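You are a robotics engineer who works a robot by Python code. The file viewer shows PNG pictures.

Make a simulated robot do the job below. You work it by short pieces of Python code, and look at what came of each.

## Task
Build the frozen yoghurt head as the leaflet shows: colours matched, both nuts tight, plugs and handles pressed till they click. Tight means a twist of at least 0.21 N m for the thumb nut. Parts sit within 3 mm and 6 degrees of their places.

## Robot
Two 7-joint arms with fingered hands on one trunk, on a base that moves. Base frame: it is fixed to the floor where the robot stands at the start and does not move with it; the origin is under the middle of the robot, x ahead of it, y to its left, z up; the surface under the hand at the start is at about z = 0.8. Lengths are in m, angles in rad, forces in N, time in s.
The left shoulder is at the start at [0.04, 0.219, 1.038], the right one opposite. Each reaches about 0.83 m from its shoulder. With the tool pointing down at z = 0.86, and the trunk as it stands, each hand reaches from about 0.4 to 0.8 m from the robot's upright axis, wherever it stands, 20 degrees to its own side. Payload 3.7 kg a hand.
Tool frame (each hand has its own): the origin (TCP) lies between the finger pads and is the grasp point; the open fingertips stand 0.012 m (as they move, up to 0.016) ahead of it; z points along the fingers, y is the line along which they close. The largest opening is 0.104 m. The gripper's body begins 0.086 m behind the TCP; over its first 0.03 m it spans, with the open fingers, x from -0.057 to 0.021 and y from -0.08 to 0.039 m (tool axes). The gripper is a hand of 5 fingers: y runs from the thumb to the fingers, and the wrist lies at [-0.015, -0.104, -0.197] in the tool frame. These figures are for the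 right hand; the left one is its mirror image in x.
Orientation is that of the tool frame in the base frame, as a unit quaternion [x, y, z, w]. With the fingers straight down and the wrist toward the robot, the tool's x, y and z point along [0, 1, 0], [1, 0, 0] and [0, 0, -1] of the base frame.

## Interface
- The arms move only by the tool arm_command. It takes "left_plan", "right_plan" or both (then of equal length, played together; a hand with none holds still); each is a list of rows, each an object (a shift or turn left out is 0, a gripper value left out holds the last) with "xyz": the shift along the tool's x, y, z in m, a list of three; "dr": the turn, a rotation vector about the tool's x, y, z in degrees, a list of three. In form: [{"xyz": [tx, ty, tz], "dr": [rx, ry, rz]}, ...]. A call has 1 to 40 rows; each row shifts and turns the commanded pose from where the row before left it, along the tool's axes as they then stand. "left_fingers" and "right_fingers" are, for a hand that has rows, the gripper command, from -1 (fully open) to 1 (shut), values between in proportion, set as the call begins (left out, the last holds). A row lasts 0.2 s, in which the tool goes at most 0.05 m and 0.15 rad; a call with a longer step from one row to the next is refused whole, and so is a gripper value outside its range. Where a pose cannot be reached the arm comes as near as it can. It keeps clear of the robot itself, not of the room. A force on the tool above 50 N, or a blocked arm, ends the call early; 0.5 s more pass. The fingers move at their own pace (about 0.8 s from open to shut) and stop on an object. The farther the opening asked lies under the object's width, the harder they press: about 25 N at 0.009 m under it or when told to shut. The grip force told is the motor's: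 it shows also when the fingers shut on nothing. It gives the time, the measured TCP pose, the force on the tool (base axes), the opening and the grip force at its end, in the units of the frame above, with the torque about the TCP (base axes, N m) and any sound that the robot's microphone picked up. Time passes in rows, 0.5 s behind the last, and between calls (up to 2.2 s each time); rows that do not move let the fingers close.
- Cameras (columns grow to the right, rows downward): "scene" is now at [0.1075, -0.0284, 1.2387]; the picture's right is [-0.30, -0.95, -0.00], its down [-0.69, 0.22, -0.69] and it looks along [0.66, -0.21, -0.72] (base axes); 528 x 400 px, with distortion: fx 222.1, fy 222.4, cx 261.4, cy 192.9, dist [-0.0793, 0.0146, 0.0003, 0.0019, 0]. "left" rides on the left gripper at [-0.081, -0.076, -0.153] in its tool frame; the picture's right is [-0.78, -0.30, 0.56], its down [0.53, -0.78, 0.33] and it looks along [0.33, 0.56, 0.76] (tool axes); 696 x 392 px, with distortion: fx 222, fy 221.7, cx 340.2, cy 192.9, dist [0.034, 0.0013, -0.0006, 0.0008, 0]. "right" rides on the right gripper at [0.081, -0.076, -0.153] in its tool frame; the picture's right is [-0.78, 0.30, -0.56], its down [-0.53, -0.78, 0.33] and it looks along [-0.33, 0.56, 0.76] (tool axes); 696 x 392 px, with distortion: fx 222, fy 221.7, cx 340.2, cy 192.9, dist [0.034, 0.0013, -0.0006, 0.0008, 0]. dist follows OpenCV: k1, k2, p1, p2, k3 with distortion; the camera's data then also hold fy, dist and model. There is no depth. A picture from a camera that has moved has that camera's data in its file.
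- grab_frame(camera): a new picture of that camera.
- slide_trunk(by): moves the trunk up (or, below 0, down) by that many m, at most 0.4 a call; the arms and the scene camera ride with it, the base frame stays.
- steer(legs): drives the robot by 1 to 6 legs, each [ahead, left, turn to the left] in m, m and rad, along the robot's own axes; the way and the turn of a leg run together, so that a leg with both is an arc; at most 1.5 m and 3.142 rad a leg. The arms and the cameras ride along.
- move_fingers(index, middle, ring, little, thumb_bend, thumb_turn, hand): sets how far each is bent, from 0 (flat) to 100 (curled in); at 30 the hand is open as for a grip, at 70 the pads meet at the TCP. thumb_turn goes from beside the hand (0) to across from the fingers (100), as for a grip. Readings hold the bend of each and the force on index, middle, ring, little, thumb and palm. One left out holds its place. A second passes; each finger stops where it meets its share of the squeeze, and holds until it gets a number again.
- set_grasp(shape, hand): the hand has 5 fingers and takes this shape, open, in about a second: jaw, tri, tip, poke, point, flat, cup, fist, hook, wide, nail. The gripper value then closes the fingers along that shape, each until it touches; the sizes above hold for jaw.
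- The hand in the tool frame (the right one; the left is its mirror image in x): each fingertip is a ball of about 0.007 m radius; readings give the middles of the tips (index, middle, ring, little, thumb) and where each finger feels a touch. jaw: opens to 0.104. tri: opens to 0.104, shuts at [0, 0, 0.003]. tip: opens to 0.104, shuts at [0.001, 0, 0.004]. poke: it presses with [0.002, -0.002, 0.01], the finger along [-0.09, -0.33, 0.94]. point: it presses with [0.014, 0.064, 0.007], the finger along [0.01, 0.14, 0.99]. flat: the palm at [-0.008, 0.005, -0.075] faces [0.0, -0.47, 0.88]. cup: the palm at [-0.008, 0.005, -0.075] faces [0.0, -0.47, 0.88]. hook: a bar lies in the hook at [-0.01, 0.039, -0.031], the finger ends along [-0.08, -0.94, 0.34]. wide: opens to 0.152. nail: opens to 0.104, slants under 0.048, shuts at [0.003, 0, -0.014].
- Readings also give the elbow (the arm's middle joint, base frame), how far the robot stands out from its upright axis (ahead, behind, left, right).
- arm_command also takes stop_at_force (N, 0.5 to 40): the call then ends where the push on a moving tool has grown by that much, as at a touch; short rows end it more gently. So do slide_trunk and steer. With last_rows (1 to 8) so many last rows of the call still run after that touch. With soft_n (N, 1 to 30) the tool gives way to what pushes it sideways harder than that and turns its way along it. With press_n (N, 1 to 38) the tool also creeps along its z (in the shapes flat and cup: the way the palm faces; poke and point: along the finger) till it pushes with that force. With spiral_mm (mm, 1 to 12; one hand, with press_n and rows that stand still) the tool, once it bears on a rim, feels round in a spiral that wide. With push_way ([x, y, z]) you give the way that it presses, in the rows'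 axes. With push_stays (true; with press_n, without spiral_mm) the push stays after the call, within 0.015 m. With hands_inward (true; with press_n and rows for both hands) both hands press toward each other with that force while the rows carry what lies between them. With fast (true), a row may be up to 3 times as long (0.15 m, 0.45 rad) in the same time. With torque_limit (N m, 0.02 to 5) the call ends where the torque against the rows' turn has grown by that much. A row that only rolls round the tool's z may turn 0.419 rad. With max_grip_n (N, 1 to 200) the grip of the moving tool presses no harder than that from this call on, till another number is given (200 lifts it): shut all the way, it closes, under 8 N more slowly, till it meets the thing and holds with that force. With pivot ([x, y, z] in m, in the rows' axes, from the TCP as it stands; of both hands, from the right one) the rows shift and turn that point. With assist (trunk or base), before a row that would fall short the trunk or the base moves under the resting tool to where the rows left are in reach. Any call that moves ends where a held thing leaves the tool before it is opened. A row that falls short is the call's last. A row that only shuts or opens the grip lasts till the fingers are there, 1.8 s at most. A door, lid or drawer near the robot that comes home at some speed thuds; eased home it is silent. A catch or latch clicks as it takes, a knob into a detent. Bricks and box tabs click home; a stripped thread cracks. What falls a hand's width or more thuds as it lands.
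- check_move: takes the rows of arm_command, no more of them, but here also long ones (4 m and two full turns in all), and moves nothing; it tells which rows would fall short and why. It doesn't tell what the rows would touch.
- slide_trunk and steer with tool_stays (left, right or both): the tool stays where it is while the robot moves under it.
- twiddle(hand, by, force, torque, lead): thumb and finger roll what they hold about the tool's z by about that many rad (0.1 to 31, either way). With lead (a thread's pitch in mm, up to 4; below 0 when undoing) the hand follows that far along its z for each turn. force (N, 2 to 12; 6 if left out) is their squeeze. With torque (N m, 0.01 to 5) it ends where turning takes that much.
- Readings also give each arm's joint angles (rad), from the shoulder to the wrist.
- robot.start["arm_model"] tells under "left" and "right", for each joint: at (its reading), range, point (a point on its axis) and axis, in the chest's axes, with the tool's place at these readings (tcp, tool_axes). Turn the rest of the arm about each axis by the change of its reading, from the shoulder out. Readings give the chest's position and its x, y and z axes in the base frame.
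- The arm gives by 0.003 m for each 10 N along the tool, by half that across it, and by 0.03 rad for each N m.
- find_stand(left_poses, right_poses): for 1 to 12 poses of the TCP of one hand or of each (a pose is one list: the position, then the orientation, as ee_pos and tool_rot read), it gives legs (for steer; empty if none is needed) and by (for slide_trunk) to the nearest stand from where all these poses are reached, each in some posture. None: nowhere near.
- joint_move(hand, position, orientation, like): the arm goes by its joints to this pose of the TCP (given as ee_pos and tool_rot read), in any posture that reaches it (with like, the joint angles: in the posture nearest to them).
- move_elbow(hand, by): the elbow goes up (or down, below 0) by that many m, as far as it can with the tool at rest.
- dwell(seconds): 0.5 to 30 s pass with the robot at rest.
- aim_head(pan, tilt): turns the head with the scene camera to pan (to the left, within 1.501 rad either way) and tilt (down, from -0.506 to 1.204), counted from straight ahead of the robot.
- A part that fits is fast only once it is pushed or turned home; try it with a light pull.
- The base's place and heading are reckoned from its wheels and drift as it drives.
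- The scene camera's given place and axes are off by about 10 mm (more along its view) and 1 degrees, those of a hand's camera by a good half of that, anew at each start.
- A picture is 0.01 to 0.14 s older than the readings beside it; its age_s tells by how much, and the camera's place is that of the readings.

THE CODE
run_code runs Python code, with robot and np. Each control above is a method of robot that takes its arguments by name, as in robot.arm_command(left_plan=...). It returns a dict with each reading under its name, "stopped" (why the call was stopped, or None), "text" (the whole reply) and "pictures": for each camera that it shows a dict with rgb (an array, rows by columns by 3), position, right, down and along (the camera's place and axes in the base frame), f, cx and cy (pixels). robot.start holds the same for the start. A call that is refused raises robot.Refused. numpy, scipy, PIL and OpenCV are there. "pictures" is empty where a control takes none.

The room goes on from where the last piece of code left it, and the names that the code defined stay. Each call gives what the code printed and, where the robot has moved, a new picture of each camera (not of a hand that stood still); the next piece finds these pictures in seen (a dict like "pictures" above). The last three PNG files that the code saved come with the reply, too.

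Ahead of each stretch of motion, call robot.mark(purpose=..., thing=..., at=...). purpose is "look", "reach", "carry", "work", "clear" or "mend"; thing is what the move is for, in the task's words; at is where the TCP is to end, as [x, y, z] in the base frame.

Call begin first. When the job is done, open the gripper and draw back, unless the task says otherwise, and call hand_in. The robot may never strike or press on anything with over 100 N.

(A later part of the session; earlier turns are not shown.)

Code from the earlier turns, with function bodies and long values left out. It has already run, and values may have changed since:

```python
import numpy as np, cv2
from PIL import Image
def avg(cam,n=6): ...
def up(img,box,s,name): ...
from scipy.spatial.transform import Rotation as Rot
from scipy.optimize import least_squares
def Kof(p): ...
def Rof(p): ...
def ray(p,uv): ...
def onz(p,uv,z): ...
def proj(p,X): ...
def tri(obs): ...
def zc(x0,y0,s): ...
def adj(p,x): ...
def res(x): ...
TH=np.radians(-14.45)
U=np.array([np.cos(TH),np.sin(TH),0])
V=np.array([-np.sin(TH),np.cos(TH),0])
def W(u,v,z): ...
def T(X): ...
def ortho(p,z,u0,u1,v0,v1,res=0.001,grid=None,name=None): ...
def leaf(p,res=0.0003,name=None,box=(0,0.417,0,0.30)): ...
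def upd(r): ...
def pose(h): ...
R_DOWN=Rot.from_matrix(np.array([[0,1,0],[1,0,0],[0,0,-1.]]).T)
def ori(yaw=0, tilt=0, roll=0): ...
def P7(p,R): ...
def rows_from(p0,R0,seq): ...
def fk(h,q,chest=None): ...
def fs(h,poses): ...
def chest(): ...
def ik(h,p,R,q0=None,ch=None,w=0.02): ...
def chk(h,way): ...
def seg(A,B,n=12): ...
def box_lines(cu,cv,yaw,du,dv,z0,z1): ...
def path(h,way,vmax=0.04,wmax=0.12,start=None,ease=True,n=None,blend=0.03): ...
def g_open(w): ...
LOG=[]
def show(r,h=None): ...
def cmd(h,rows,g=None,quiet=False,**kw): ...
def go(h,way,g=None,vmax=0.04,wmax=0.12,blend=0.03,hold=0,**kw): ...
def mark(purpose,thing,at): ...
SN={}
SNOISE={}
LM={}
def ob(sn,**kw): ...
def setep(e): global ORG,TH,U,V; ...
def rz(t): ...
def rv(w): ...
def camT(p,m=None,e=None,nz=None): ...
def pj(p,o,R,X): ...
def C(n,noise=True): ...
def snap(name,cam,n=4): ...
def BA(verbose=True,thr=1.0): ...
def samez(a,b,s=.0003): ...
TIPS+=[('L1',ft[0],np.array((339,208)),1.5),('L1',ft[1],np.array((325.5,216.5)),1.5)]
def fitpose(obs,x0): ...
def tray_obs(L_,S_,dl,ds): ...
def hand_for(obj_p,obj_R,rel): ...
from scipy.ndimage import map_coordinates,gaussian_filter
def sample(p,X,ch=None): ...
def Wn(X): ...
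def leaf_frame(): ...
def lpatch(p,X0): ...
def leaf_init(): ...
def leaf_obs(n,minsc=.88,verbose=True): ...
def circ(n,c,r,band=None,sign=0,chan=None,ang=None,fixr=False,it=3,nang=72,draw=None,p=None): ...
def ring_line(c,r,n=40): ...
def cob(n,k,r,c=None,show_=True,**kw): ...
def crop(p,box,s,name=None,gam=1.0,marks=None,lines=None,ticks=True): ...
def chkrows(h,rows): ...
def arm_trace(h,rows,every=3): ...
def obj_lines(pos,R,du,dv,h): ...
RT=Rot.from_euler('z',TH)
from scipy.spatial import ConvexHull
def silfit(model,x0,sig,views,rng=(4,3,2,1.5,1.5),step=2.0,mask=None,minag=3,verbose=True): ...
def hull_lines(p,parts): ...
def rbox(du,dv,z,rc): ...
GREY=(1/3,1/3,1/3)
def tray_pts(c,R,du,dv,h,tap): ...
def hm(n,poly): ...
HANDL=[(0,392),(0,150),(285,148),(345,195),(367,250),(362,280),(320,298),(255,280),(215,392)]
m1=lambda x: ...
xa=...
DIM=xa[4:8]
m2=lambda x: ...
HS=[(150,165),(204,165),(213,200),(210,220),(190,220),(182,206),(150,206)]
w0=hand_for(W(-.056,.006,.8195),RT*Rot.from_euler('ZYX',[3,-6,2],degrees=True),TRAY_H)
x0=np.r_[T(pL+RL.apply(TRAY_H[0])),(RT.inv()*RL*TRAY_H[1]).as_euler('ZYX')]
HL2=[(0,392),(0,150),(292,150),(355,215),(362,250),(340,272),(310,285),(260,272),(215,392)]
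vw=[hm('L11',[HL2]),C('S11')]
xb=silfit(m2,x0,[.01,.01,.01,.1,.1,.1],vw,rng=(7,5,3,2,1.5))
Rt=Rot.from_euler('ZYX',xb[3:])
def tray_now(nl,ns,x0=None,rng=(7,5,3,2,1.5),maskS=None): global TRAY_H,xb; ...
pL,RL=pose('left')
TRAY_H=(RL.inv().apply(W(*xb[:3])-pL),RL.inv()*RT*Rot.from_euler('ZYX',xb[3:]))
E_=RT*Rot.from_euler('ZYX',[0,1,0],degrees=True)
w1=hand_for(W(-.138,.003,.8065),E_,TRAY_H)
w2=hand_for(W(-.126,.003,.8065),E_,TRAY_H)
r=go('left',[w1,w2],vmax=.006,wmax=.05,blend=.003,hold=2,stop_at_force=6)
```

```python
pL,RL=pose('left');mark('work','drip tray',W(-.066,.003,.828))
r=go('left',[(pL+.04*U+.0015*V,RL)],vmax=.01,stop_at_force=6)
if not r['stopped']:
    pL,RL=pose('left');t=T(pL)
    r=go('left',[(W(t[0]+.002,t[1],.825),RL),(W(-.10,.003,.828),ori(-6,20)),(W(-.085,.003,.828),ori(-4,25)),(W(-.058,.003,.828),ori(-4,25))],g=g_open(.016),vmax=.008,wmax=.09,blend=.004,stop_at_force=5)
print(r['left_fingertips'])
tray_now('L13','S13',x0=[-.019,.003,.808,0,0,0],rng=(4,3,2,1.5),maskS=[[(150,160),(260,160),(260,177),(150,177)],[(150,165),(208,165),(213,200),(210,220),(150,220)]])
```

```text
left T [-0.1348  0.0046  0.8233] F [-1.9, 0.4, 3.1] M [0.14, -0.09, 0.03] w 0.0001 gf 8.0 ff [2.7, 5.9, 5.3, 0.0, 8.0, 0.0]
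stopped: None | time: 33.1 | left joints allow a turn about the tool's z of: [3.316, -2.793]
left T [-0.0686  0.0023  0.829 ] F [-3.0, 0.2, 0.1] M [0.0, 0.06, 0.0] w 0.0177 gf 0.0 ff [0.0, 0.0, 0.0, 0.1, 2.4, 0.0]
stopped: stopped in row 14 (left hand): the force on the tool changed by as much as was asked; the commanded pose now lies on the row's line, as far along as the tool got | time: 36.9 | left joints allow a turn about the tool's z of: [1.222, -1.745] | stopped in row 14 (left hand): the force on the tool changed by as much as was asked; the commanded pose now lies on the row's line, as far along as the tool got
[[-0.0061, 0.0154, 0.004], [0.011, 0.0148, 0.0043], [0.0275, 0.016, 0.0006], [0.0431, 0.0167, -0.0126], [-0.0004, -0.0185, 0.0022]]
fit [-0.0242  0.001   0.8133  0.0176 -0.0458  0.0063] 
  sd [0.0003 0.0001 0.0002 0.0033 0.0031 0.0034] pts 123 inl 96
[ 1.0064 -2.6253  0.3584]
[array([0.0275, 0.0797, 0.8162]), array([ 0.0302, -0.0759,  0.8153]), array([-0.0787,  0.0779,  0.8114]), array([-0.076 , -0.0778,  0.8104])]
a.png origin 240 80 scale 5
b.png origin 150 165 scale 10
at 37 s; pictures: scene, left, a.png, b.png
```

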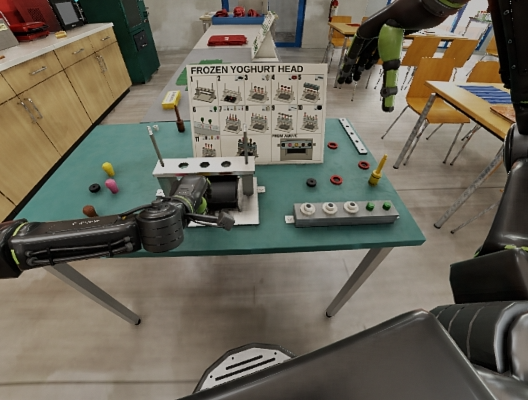

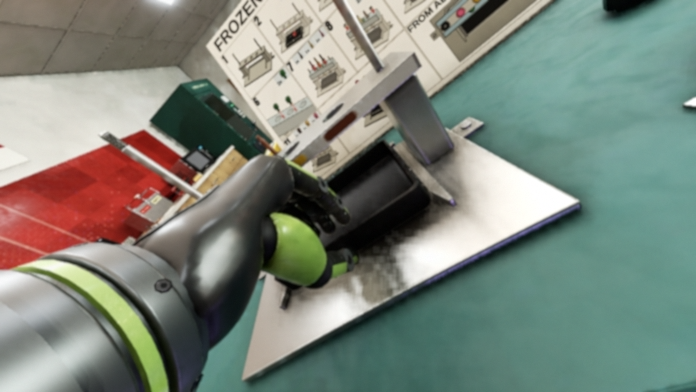

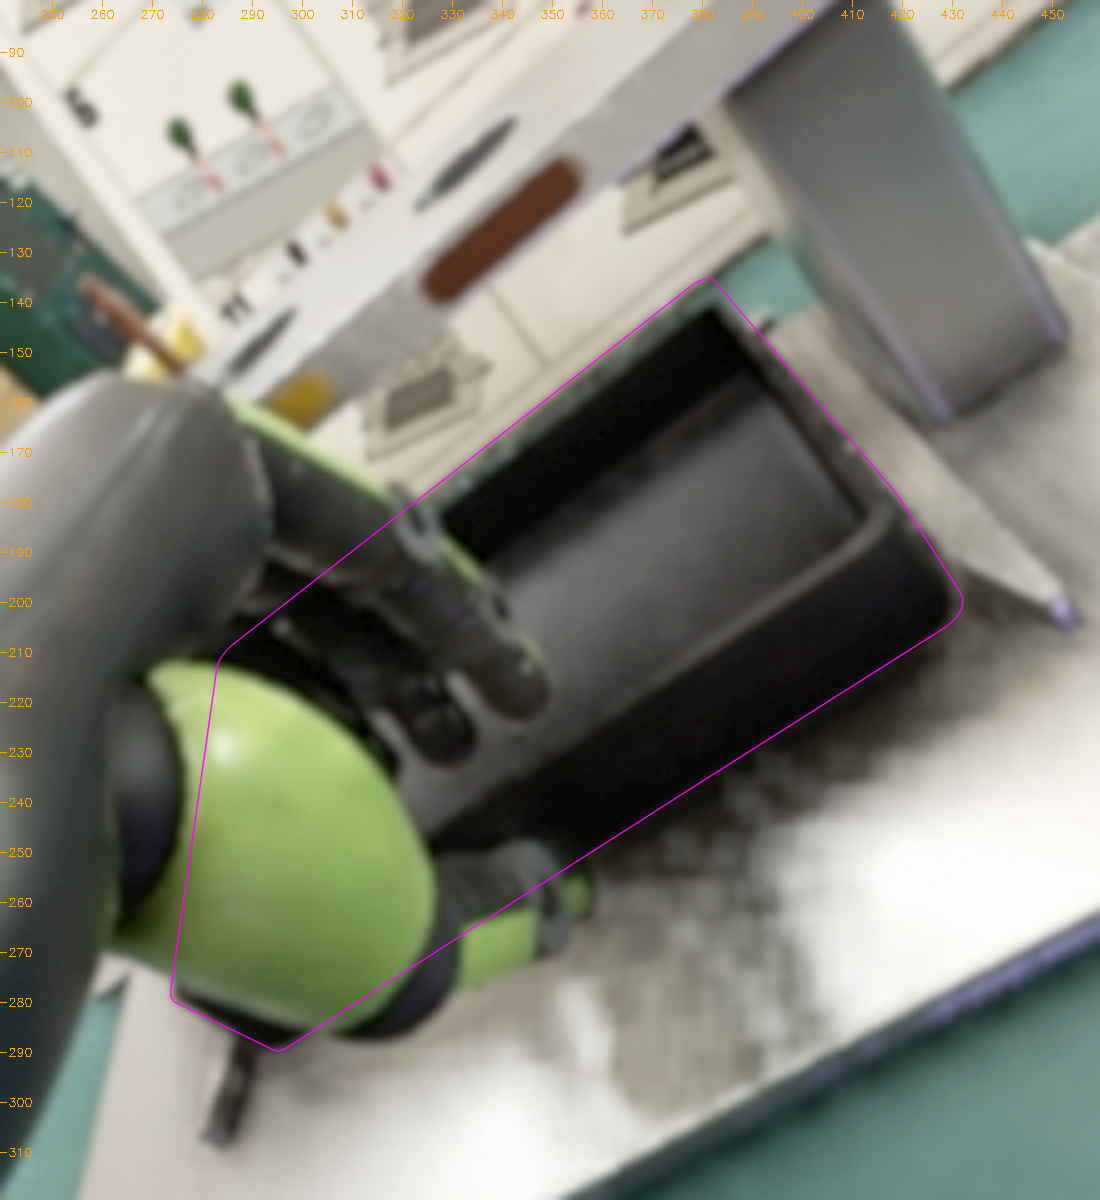

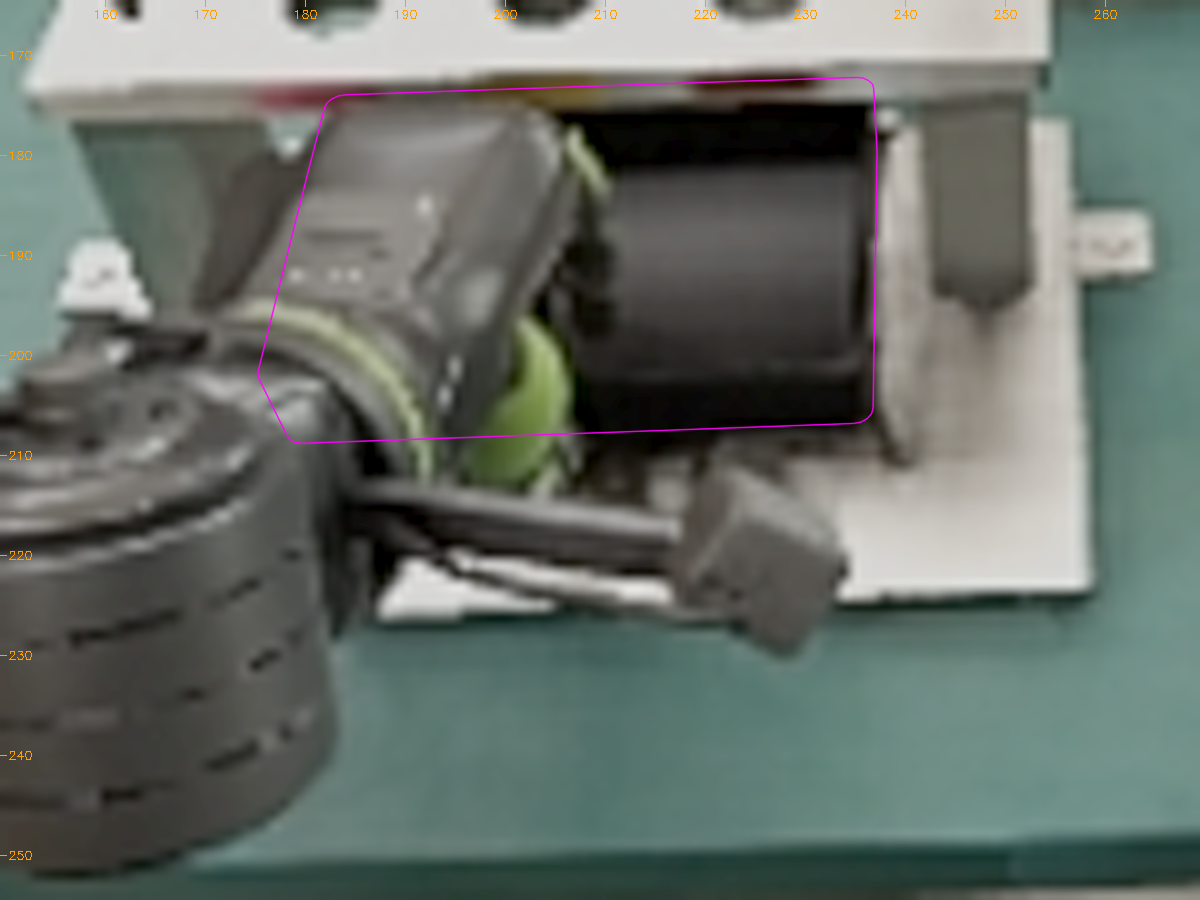

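```python
for n in('L10','L11','L12','L13'):
    leaf_obs(n)
    for k in('hole1','hole2','hole3'):
        if n in('L11','L12') or (n=='L10' and k!='hole1'): cob(n,k,.0124,sign=1)
ob('L10',baseFR=(495.5,152.5));ob('L11',baseFR=(400.5,108.5));ob('L12',baseFR=(418.5,116.5))
BA()
print([ (k,LM[k]) for k in('baseFR','baseFL','topFR','hole1','hole2','hole3')])
ims=[]
for n in('L11','L12','S11'): ims.append(ortho(C(n),LM['baseFR'][2],-.10,.07,-.11,.11,0.0004,0.01))
Image.fromarray(np.hstack(ims)).save('a.png')
crop(C('L12'),(190,50,380,200),6,'b.png');crop(C('L13'),(300,110,470,260),7,'c.png',.6,lines=[Wn(np.array([-.0235,.002,.807])+np.r_[rbox(.105,.155,.0245,.001)[[0,5,15,10,0]]])]);
```

```text
L10 leaflet patches 4
L10 hole2 c [0.0006 0.0021 0.8965] r 0.0124 inl 52 d [ 3.3 -0.7]
L10 hole3 c [ 0.0005 -0.0538  0.8965] r 0.0122 inl 48 d [ 3.  -1.6]
L11 leaflet patches 2
L11 hole1 c [0.0017 0.0573 0.8965] r 0.0123 inl 58 d [ 4.7 -0.4]
L11 hole2 c [0.0016 0.0016 0.8965] r 0.0121 inl 57 d [ 4.3 -1.2]
L11 hole3 c [ 0.0015 -0.0546  0.8965] r 0.0121 inl 61 d [ 4.  -2.4]
L12 leaflet patches 1
L12 hole1 c [-0.0038  0.0566  0.8965] r 0.0122 inl 60 d [-0.9 -1.1]
L12 hole2 c [-0.0035  0.0017  0.8965] r 0.0121 inl 63 d [-0.9 -1.1]
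L12 hole3 c [-0.0032 -0.0537  0.8965] r 0.0121 inl 63 d [-0.7 -1.5]
L13 leaflet patches 8
rms 0.5080380425391123 it 4
scene [  4.5   4.7 -22.3   5.1   1.5  -9.8] +- [1.1 1.2 1.1 1.7 1.5 1.7]
left [ -1.2  -0.8 -11.7   2.   -0.6  -0.7] +- [0.8 0.8 0.9 1.4 1.3 1.6]
right [-4.4 -3.7 -3.5  3.2 -0.5 -2.9] +- [1.2 1.  1.  1.6 1.8 1.8]
EP [ 0.4438 -0.0628 -0.2521] +- [0.0004 0.0004 0.0009]
  res topFR L0 [-1.1  0.3]
  tip L1 [1.  0.2]
  tip L1 [1.1 0.9]
[('baseFR', array([-0.1272, -0.1329,  0.8075])), ('baseFL', array([-0.1296,  0.1342,  0.8074])), ('topFR', array([-0.0327, -0.1246,  0.8991])), ('hole1', array([-0.0046,  0.0572,  0.9004])), ('hole2', array([-0.0043,  0.0024,  0.9003])), ('hole3', array([-0.0043, -0.0526,  0.9004]))]
b.png origin 190 50 scale 6
c.png origin 300 110 scale 7
at 37 s; pictures: a.png, b.png, c.png
```

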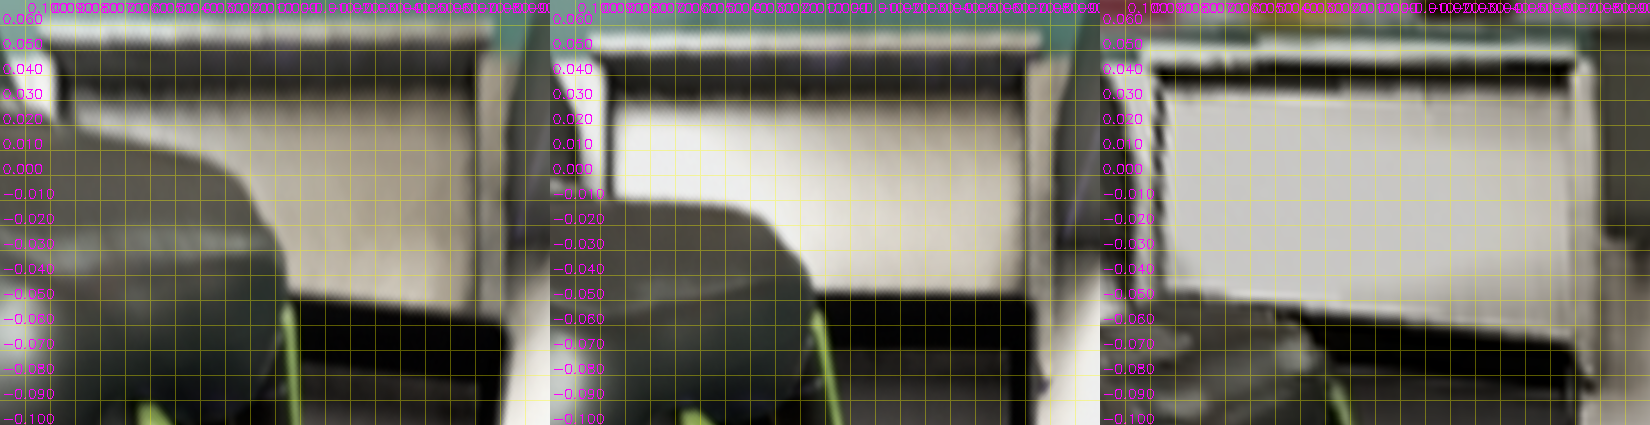

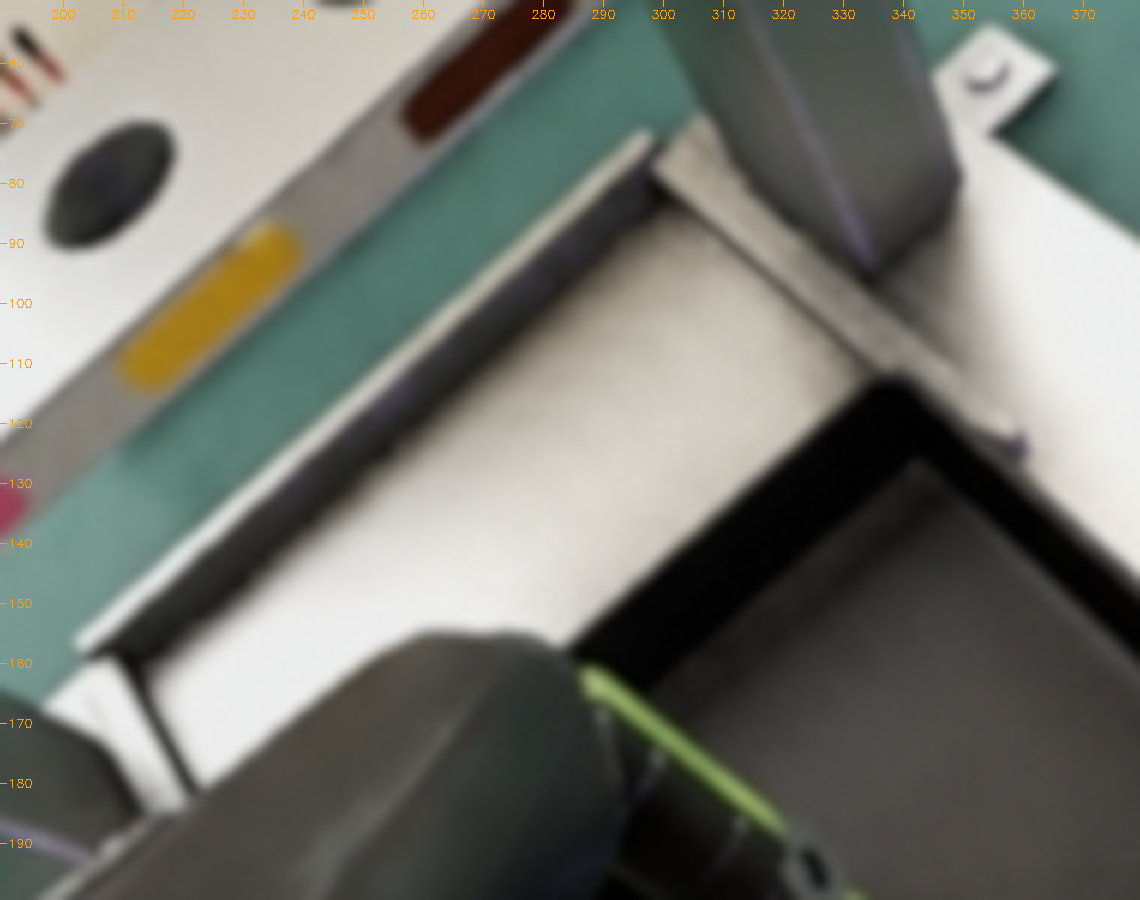

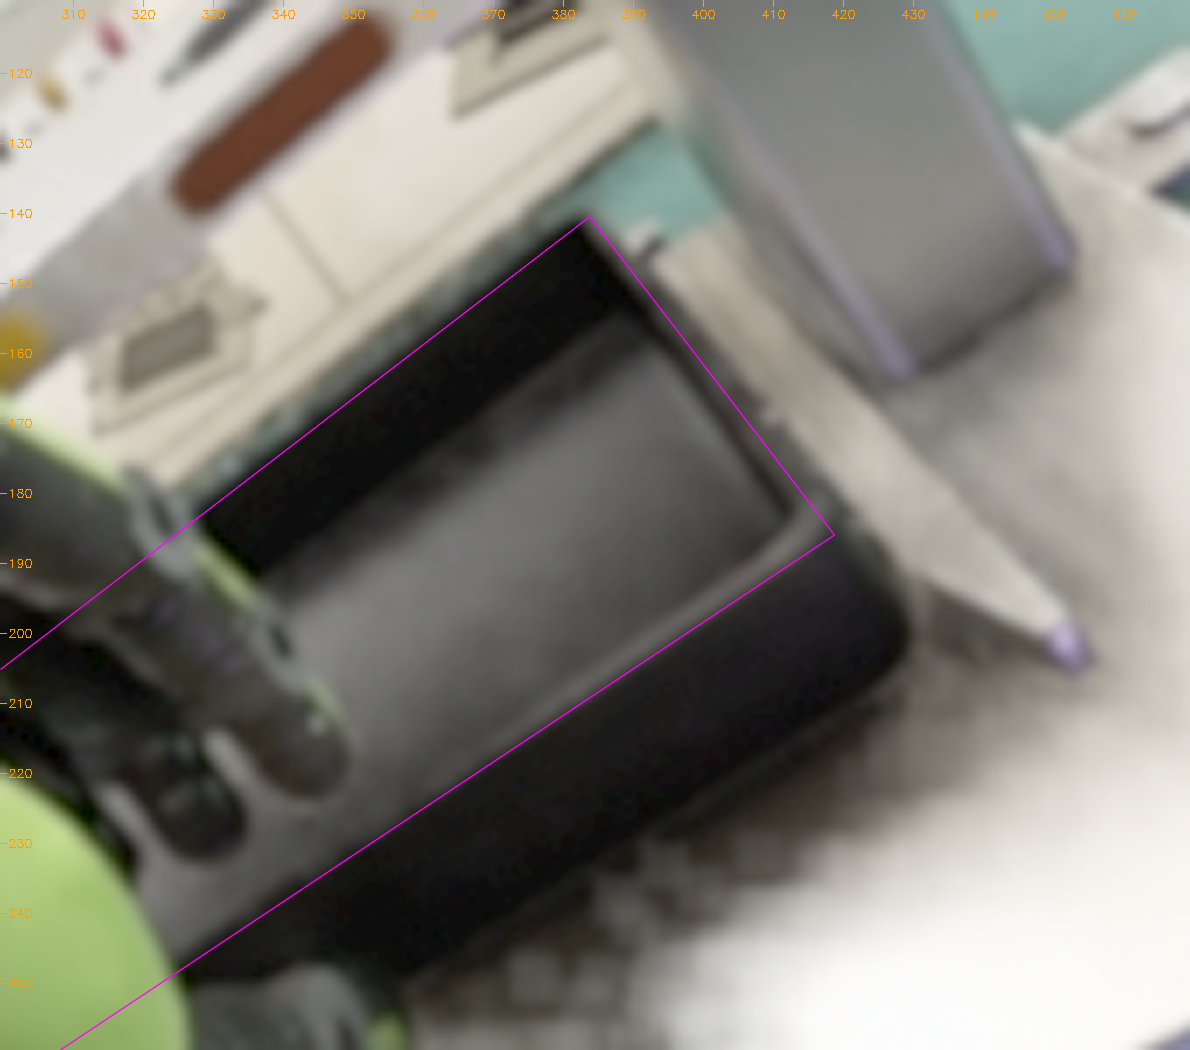

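```python
SIGM=dict(scene=(np.array([.008,.008,.018]),.012),left=(np.array([.005,.005,.01]),.007),right=(np.array([.005,.005,.01]),.007))
BA()
for k in('hole1','hole2','hole3','studLt','studRt','noz1','noz2','ring1','ring3','nutR','baseFR','leafBL','rackFL','spacer'): print(k,LM[k])
print({k:np.round(v*1000,1) for k,v in SNOISE.items() if k[0]=='L'})
crop(C('L7'),(440,0,600,90),8,'a.png');crop(C('R0'),(155,300,290,392),9,'b.png');crop(C('L0'),(610,130,696,215),10,'c.png');
```

```text
rms 0.4913560715893458 it 3
scene [  4.5   4.5 -23.    5.    1.6  -9.5] +- [1.1 1.2 1.1 1.7 1.5 1.7]
left [ -1.4  -0.9 -12.2   2.2  -0.5  -0.3] +- [0.8 0.8 0.9 1.4 1.3 1.7]
right [-4.3 -3.6 -4.1  2.9 -0.4 -2.6] +- [1.2 1.  1.  1.6 1.8 1.9]
EP [ 0.4438 -0.0628 -0.2521] +- [0.0004 0.0004 0.0009]
  res topFR L0 [-1.1  0.4]
  tip L1 [1.2 0.2]
  tip L1 [1.4 0.9]
hole1 [-0.0048  0.0571  0.9009]
hole2 [-0.0046  0.0024  0.9008]
hole3 [-0.0045 -0.0526  0.9009]
studLt [-0.0047  0.11    1.0137]
studRt [-0.0041 -0.1055  1.0137]
noz1 [-0.1126 -0.2518  0.8528]
noz2 [-0.1129 -0.3071  0.8539]
ring1 [ 0.0266 -0.3729  0.8082]
ring3 [ 0.21   -0.4123  0.8077]
nutR [ 0.0116 -0.292   0.8171]
baseFR [-0.1275 -0.1329  0.8079]
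leafBL [0.1095 0.066  0.8043]
rackFL [-0.138  -0.2231  0.8344]
spacer [0.3562 0.266  0.8199]
{'L0': array([ 0. ,  0.2,  0.2, -0.3,  0. ,  0. ]), 'L1': array([-0.2, -0.6,  0.2, -0.9,  0.1,  0.7]), 'L2': array([ 0.2,  0.3,  0.1,  0.5, -1. , -0.2]), 'L3': array([ 0. , -0.3, -0.1, -0.6,  0.2, -0.6]), 'L5': array([-0. ,  0. , -0.1,  0.6,  0.3, -0.4]), 'L4': array([-0. ,  0.3,  0.1,  0.5, -0.2,  0.7]), 'L6': array([-0.1,  0.1, -0.3,  0.3,  0.1,  0.6]), 'L7': array([ 0.5, -0.2,  0.6,  0.4, -1.1, -1.9]), 'L8': array([ 0. ,  0.1,  0.3,  0.3, -0.7,  0.9]), 'L9': array([-0.8, -0.9,  0.2, -0.3, -0.7, -1.6]), 'L10': array([-0.2,  0.3, -0.2,  0.3,  0.7,  0.3]), 'L11': array([ 0. ,  0.2, -0.6, -0.1,  0.9,  1.1]), 'L12': array([ 0.3,  0.1,  0.1,  0.6, -0.9,  0. ]), 'L13': array([ 0. , -0.1, -0.5, -0.3,  2.1, -0.3])}
a.png origin 440 0 scale 8
b.png origin 155 300 scale 9
c.png origin 610 130 scale 10
at 37 s; pictures: a.png, b.png, c.png
```

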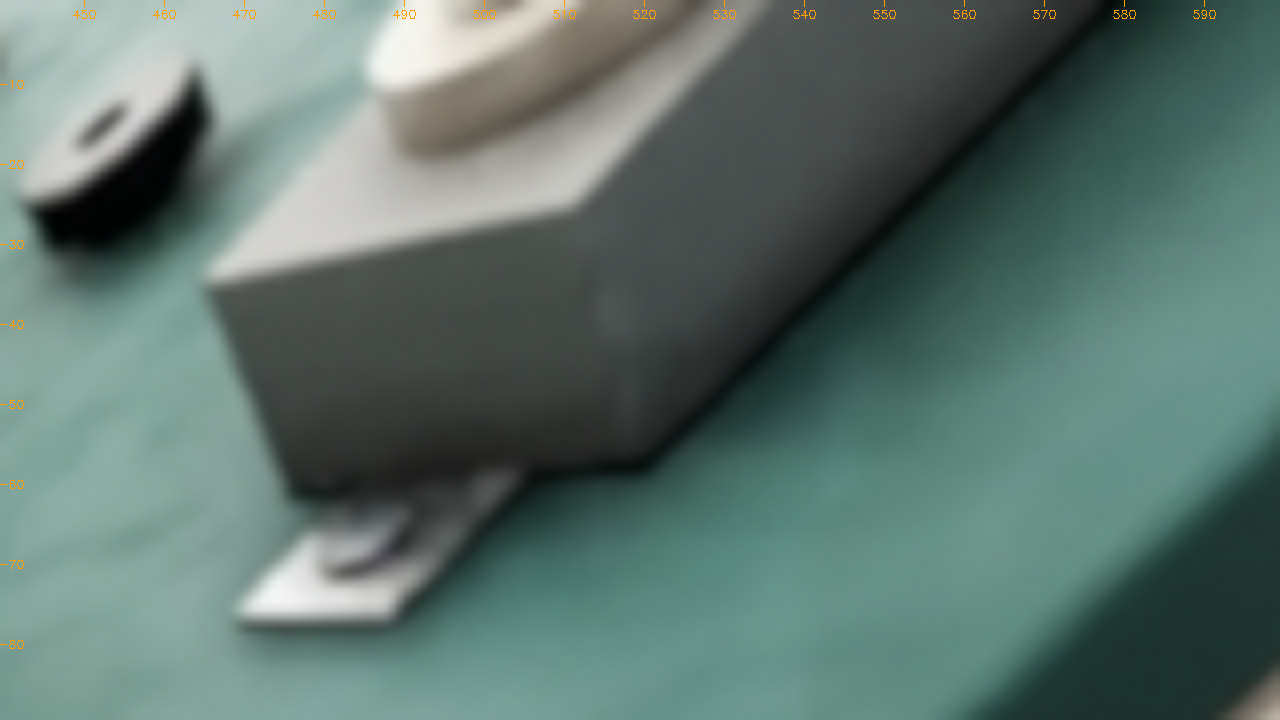

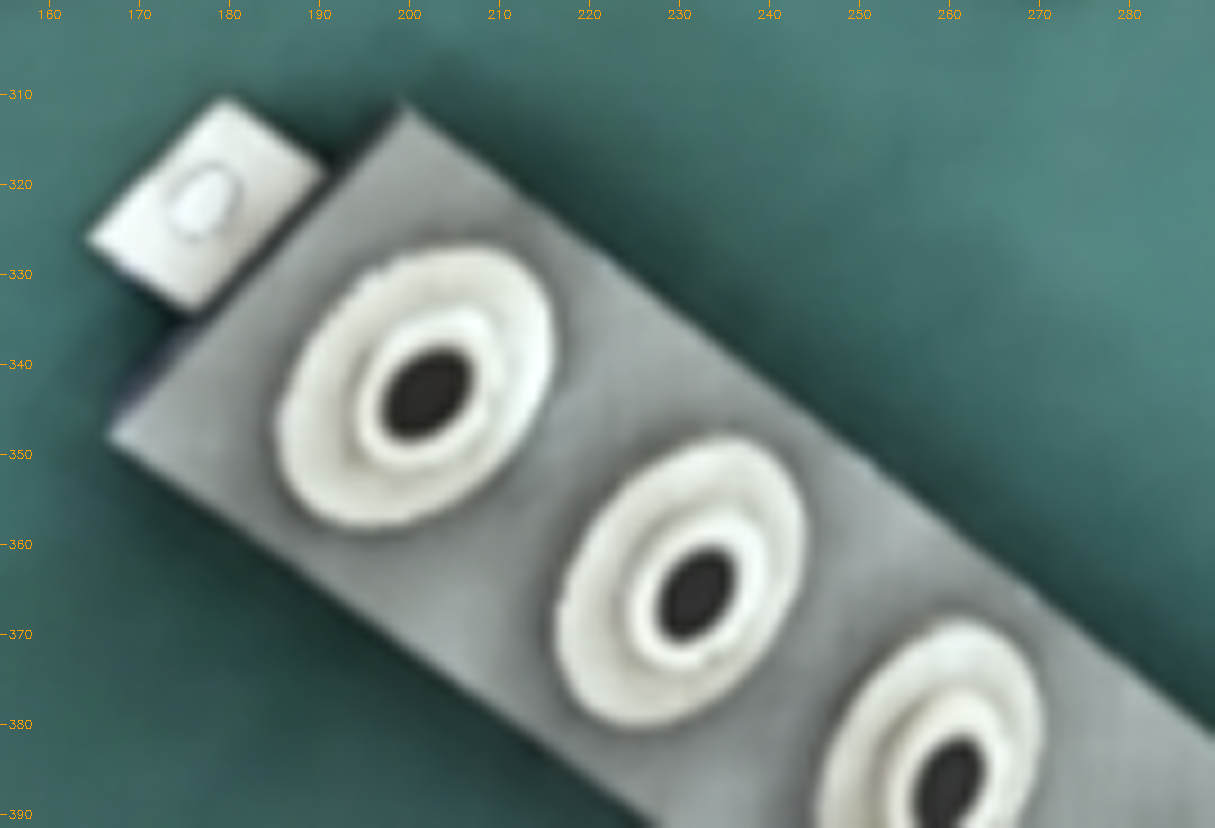

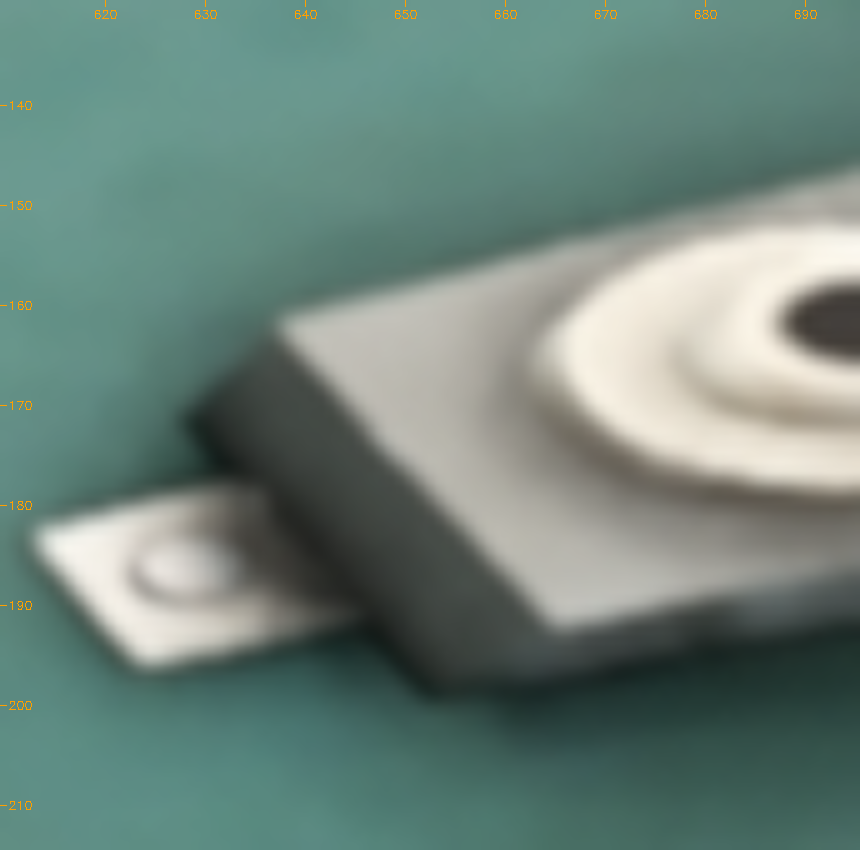

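```python
N1=LM['noz1'].copy();mark('reach','nozzle',W(N1[0],N1[1],.853))
r=upd(robot.set_grasp(shape='tri',hand='right'));print(r['right_fingertips'],r['right_bend'],r['right_grip_width'])
def path2(wl,wr,vmax=.04,wmax=.12,blend=.03):
    n=max(len(path('left',wl,vmax,wmax,blend=blend)),len(path('right',wr,vmax,wmax,blend=blend)))
    return path('left',wl,vmax,wmax,n=n,blend=blend),path('right',wr,vmax,wmax,n=n,blend=blend)
wl=[(W(-.076,.003,.855),ori(-4,25)),(W(-.125,.03,.90),ori(-10,22)),(W(-.125,.20,.93),ori(-35,20)),(W(-.05,.26,.93),ori(-50,20))]
wr=[(W(N1[0],N1[1],.90),ori(0))]
rl,rr=path2(wl,wr,blend=.03);print(len(rl),robot.check_move(left_plan=rl,right_plan=rr)['text']);arm_trace('left',rl);arm_trace('right',rr)
```

```text
[[0.0095, 0.0586, 0.0029], [-0.0087, 0.0585, 0.004], [-0.025, -0.0074, -0.052], [-0.0361, -0.0094, -0.0554], [-0.0006, -0.0583, 0.0019]] [31.0, 30.0, 93.0, 92.0, 30.0, 97.0] 0.1017
11 every row is in reach
left fingertips at the last pose, as now bent (base frame): [[0.463, 0.185, 0.93], [0.479, 0.193, 0.93], [0.493, 0.2, 0.934], [0.506, 0.21, 0.946], [0.455, 0.217, 0.919]]
right fingertips at the last pose, as now bent (base frame): [[0.33, -0.284, 0.899], [0.327, -0.301, 0.898], [0.259, -0.3, 0.954], [0.254, -0.31, 0.958], [0.215, -0.263, 0.9]]
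0 tcp [-0.073  0.003  0.845] q [ 1.45  0.52 -1.67  2.13  0.31 -1.3   1.51] e 0.0000 elb [-0.33  0.31  1.01] wr [-0.25  0.03  0.98]
3 tcp [-0.125  0.059  0.905] q [ 1.62  0.87 -1.6   2.33  0.66 -1.05  1.23] e 0.0000 elb [-0.41  0.38  1.05] wr [-0.29  0.12  1.05]
6 tcp [-0.125  0.168  0.924] q [ 1.68  1.21 -1.6   2.08  1.51 -0.62  0.15] e 0.0000 elb [-0.51  0.42  1.06] wr [-0.26  0.26  1.07]
9 tcp [-0.064  0.249  0.93 ] q [ 1.52  1.03 -1.37  1.44  2.21 -0.97 -0.85] e 0.0000 elb [-0.46  0.4   1.04] wr [-0.17  0.38  1.08]
10 tcp [-0.05  0.26  0.93] q [ 1.51  0.96 -1.35  1.28  2.26 -1.06 -0.96] e 0.0000 elb [-0.44  0.4   1.04] wr [-0.14  0.4   1.08]
0 tcp [-0.097 -0.305  1.11 ] q [ 1.82  1.08 -0.86  1.97 -1.61  1.97 -2.32] e 0.0000 elb [-0.24 -0.54  1.1 ] wr [-0.19 -0.34  1.31]
3 tcp [-0.102 -0.288  1.043] q [ 1.69  1.14 -0.91  2.17 -1.68  1.87 -2.13] e 0.0000 elb [-0.25 -0.56  1.07] wr [-0.2  -0.32  1.24]
6 tcp [-0.107 -0.271  0.977] q [ 1.55  1.16 -0.99  2.32 -1.82  1.8  -1.94] e 0.0000 elb [-0.25 -0.56  1.05] wr [-0.21 -0.3   1.17]
9 tcp [-0.112 -0.255  0.911] q [ 1.42  1.13 -1.11  2.42 -2.03  1.76 -1.75] e 0.0000 elb [-0.24 -0.55  1.03] wr [-0.22 -0.27  1.11]
10 tcp [-0.113 -0.252  0.9  ] q [ 1.39  1.12 -1.13  2.43 -2.07  1.76 -1.72] e 0.0000 elb [-0.24 -0.55  1.02] wr [-0.22 -0.27  1.1 ]
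at 38 s; pictures: scene
```

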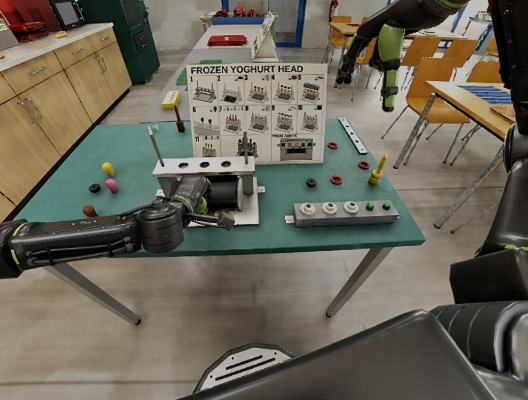

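```python
def cmd2(rl,rr,gl=None,gr=None,**kw):
    if gl is not None: kw['left_fingers']=gl
    if gr is not None: kw['right_fingers']=gr
    r=upd(robot.arm_command(left_plan=rl,right_plan=rr,**kw));LOG.append(r);show(r);return r
mark('reach','nozzle',wr[-1][0])
r=cmd2(rl,rr,gr=g_open(.034));print(r['right_fingertips'])
snap('R14','right');snap('L14','left');snap('S14','scene')
mk=[W(*LM[k]) for k in LM]
crop(C('R14'),(200,100,480,330),5,'a.png',marks=mk);crop(C('L14'),(230,0,696,300),3,'b.png',marks=mk);
```

```text
left T [-0.0486  0.2616  0.9297] F [-0.3, 0.1, 0.9] M [0.07, 0.01, 0.01] w 0.0146 gf 0.2 ff [0.1, 0.0, 0.1, 0.0, 0.2, 0.0]
right T [-0.1116 -0.2501  0.9009] F [0.3, 0.4, 0.4] M [-0.03, 0.04, 0.01] w 0.0328 gf 0.1 ff [0.0, 0.1, 0.0, 0.0, 0.1, 0.1]
stopped: None | time: 40.6 | left joints allow a turn about the tool's z of: [1.047, -3.665] | right joints allow a turn about the tool's z of: [5.061, -0.873]
[[0.0093, 0.0242, 0.0043], [-0.0089, 0.0244, 0.004], [-0.0257, -0.0073, -0.0562], [-0.0374, -0.0084, -0.0622], [0.0, -0.0253, 0.0025]]
a.png origin 200 100 scale 5
b.png origin 230 0 scale 3
at 41 s; pictures: scene, right, left, a.png, b.png
```

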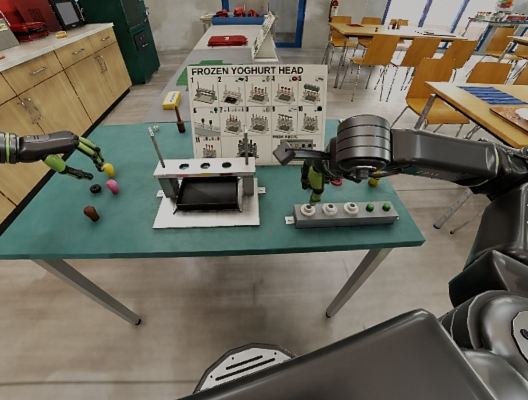

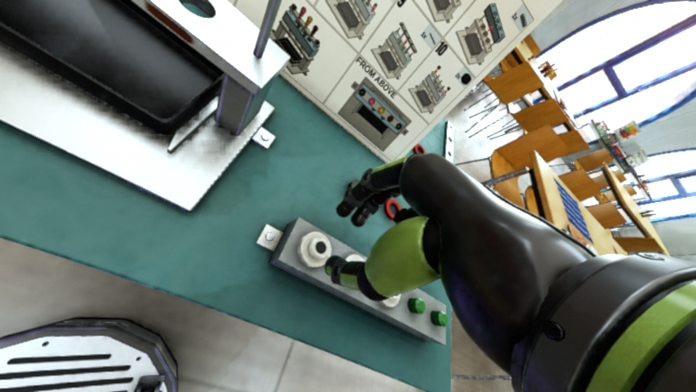

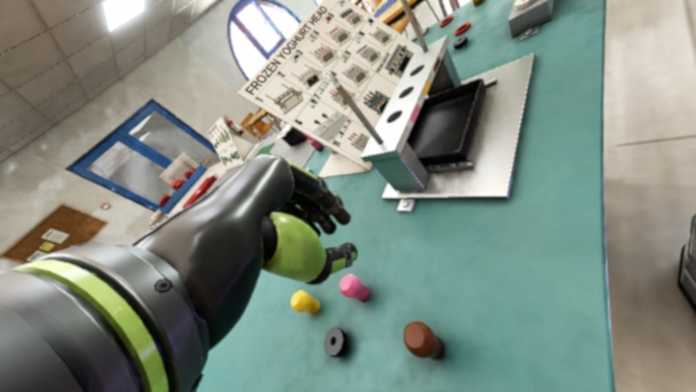

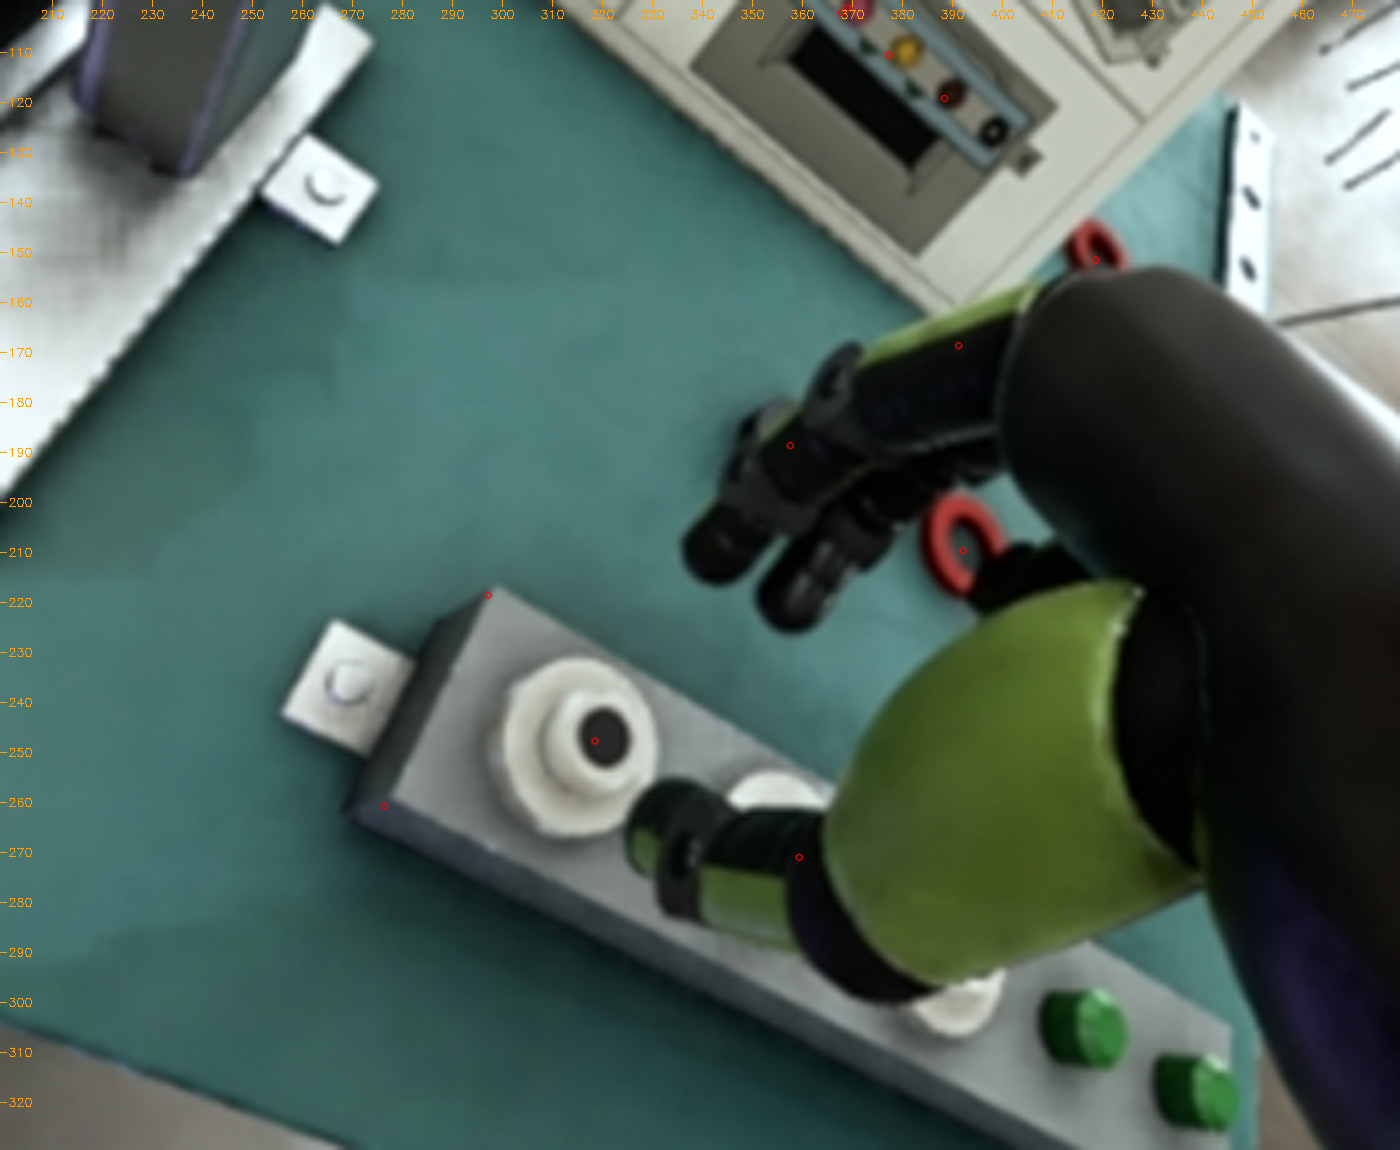

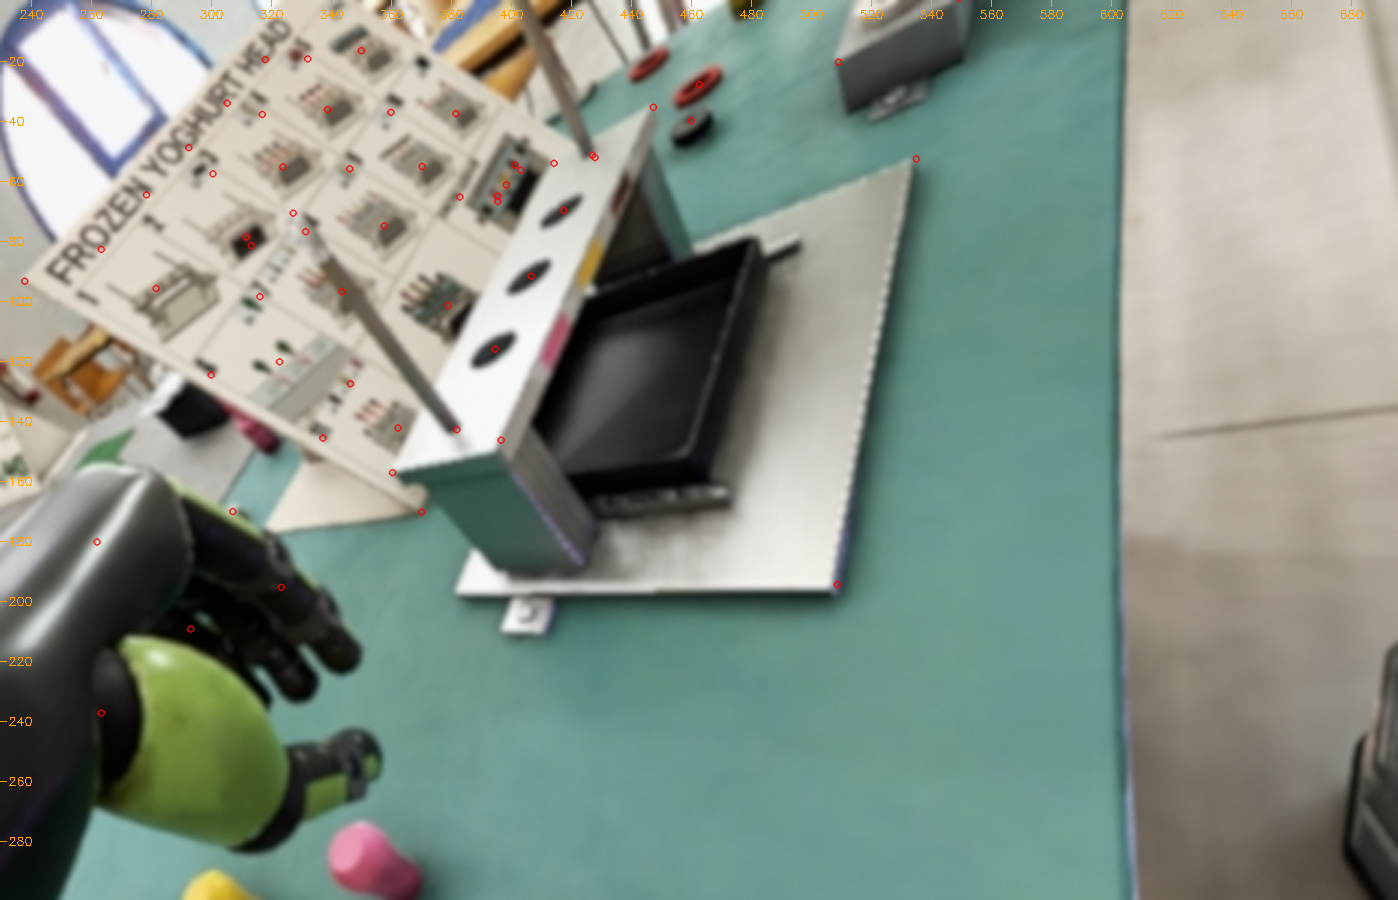

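```python
for n in('R14','L14','S14'): leaf_obs(n)
for k in('hole1','hole2','hole3'): cob('L14',k,.0124,sign=1);cob('S14',k,.0124,sign=1,show_=False)
cob('R14','noz1',.0058,sign=1,band=.004);cob('R14','hole3',.0124,sign=1)
ob('R14',rackBL=(298.5,216.5),rackFL=(276.5,260));ob('L14',baseFR=(533.8,52.5),baseFL=(508.3,196.3),leafTL=(236.3,93),rackBL=(508.5,20.5))
ft=SN['R14']['st']['right_fingertips'];TIPS+=[('R14',ft[0],np.array((343.3,209)),1.2),('R14',ft[1],np.array((358,218.8)),1.2)]
ft=SN['L14']['st']['left_fingertips'];TIPS+=[('L14',ft[0],np.array((342.7,216.5)),1.2),('L14',ft[1],np.array((328,226.3)),1.2)]
BA()
for k in('hole1','hole2','hole3','noz1','noz2','rackFL','rackBL'): print(k,LM[k])
print('pink',T(onz(C('L14'),(318.5,147),.803)))
f=circ('R14',LM['noz1']-[0,0,.011],.018,sign=-1,band=.003,ang=(-100,40));print(f['c'],f['r'],f['inl'])
def cyl(c,r0,z0,z1,r1=None,R=None,n=32):
    a=np.linspace(0,2*np.pi,n,endpoint=False);r1=r0 if r1 is None else r1
    P_=np.r_[np.c_[r0*np.cos(a),r0*np.sin(a),0*a+z0],np.c_[r1*np.cos(a),r1*np.sin(a),0*a+z1]]
    return Wn(np.array(c)+(R.apply(P_) if R is not None else P_))
c0=[LM['noz1'][0],LM['noz1'][1],0];zr=LM['rackFL'][2];zt=LM['noz1'][2]
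Ls=[ring_line([c0[0],c0[1],z],r_) for r_,z in((.018,zr),(.018,zr+.008),(.01,zr+.008),(.01,zt))]
crop(C('R14'),(290,220,345,280),16,'a.png',1.3,lines=Ls);crop(C('L14'),(270,110,380,190),10,'b.png',.8);
```

```text
R14 leaflet patches 8
L14 leaflet patches 25
S14 leaflet patches 20
L14 hole1 c [-0.0036  0.0572  0.9009] r 0.0116 inl 61 d [1.2 0.1]
L14 hole2 c [-0.0033  0.0021  0.9008] r 0.0116 inl 66 d [ 1.3 -0.2]
L14 hole3 c [-0.003  -0.0523  0.9009] r 0.0113 inl 71 d [1.5 0.3]
R14 noz1 c [-0.1109 -0.2536  0.8528] r 0.0062 inl 72 d [ 1.7 -1.7]
R14 hole3 c [-0.0016 -0.0521  0.9009] r 0.0128 inl 39 d [2.9 0.5]
rms 0.534969708596058 it 5
scene [  4.8   5.  -21.8   4.6   1.8 -10.2] +- [0.9 0.9 0.9 1.4 1.3 1.2]
left [ -0.6  -0.7 -11.3   2.   -0.2  -0.6] +- [0.6 0.5 0.7 1.2 1.1 1.1]
right [-5.5 -2.6 -3.   3.2  0.1 -2.5] +- [0.6 0.6 0.8 1.4 1.4 1.3]
EP [ 0.444  -0.0628 -0.2523] +- [0.0004 0.0004 0.0008]
  res noz1 L0 [1.5 0.2]
  tip L14 [1.8 0.1]
hole1 [-0.0046  0.0568  0.8996]
hole2 [-0.0044  0.002   0.8996]
hole3 [-0.0042 -0.053   0.8996]
noz1 [-0.1126 -0.2524  0.8522]
noz2 [-0.1127 -0.3073  0.8529]
rackFL [-0.138  -0.2235  0.8325]
rackBL [-0.0883 -0.2234  0.8332]
pink [ 0.4045 -0.0712  0.803 ]
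[-0.1122 -0.2536  0.8412] 0.01837439872915225 69
a.png origin 290 220 scale 16
b.png origin 270 110 scale 10
at 41 s; pictures: a.png, b.png
```

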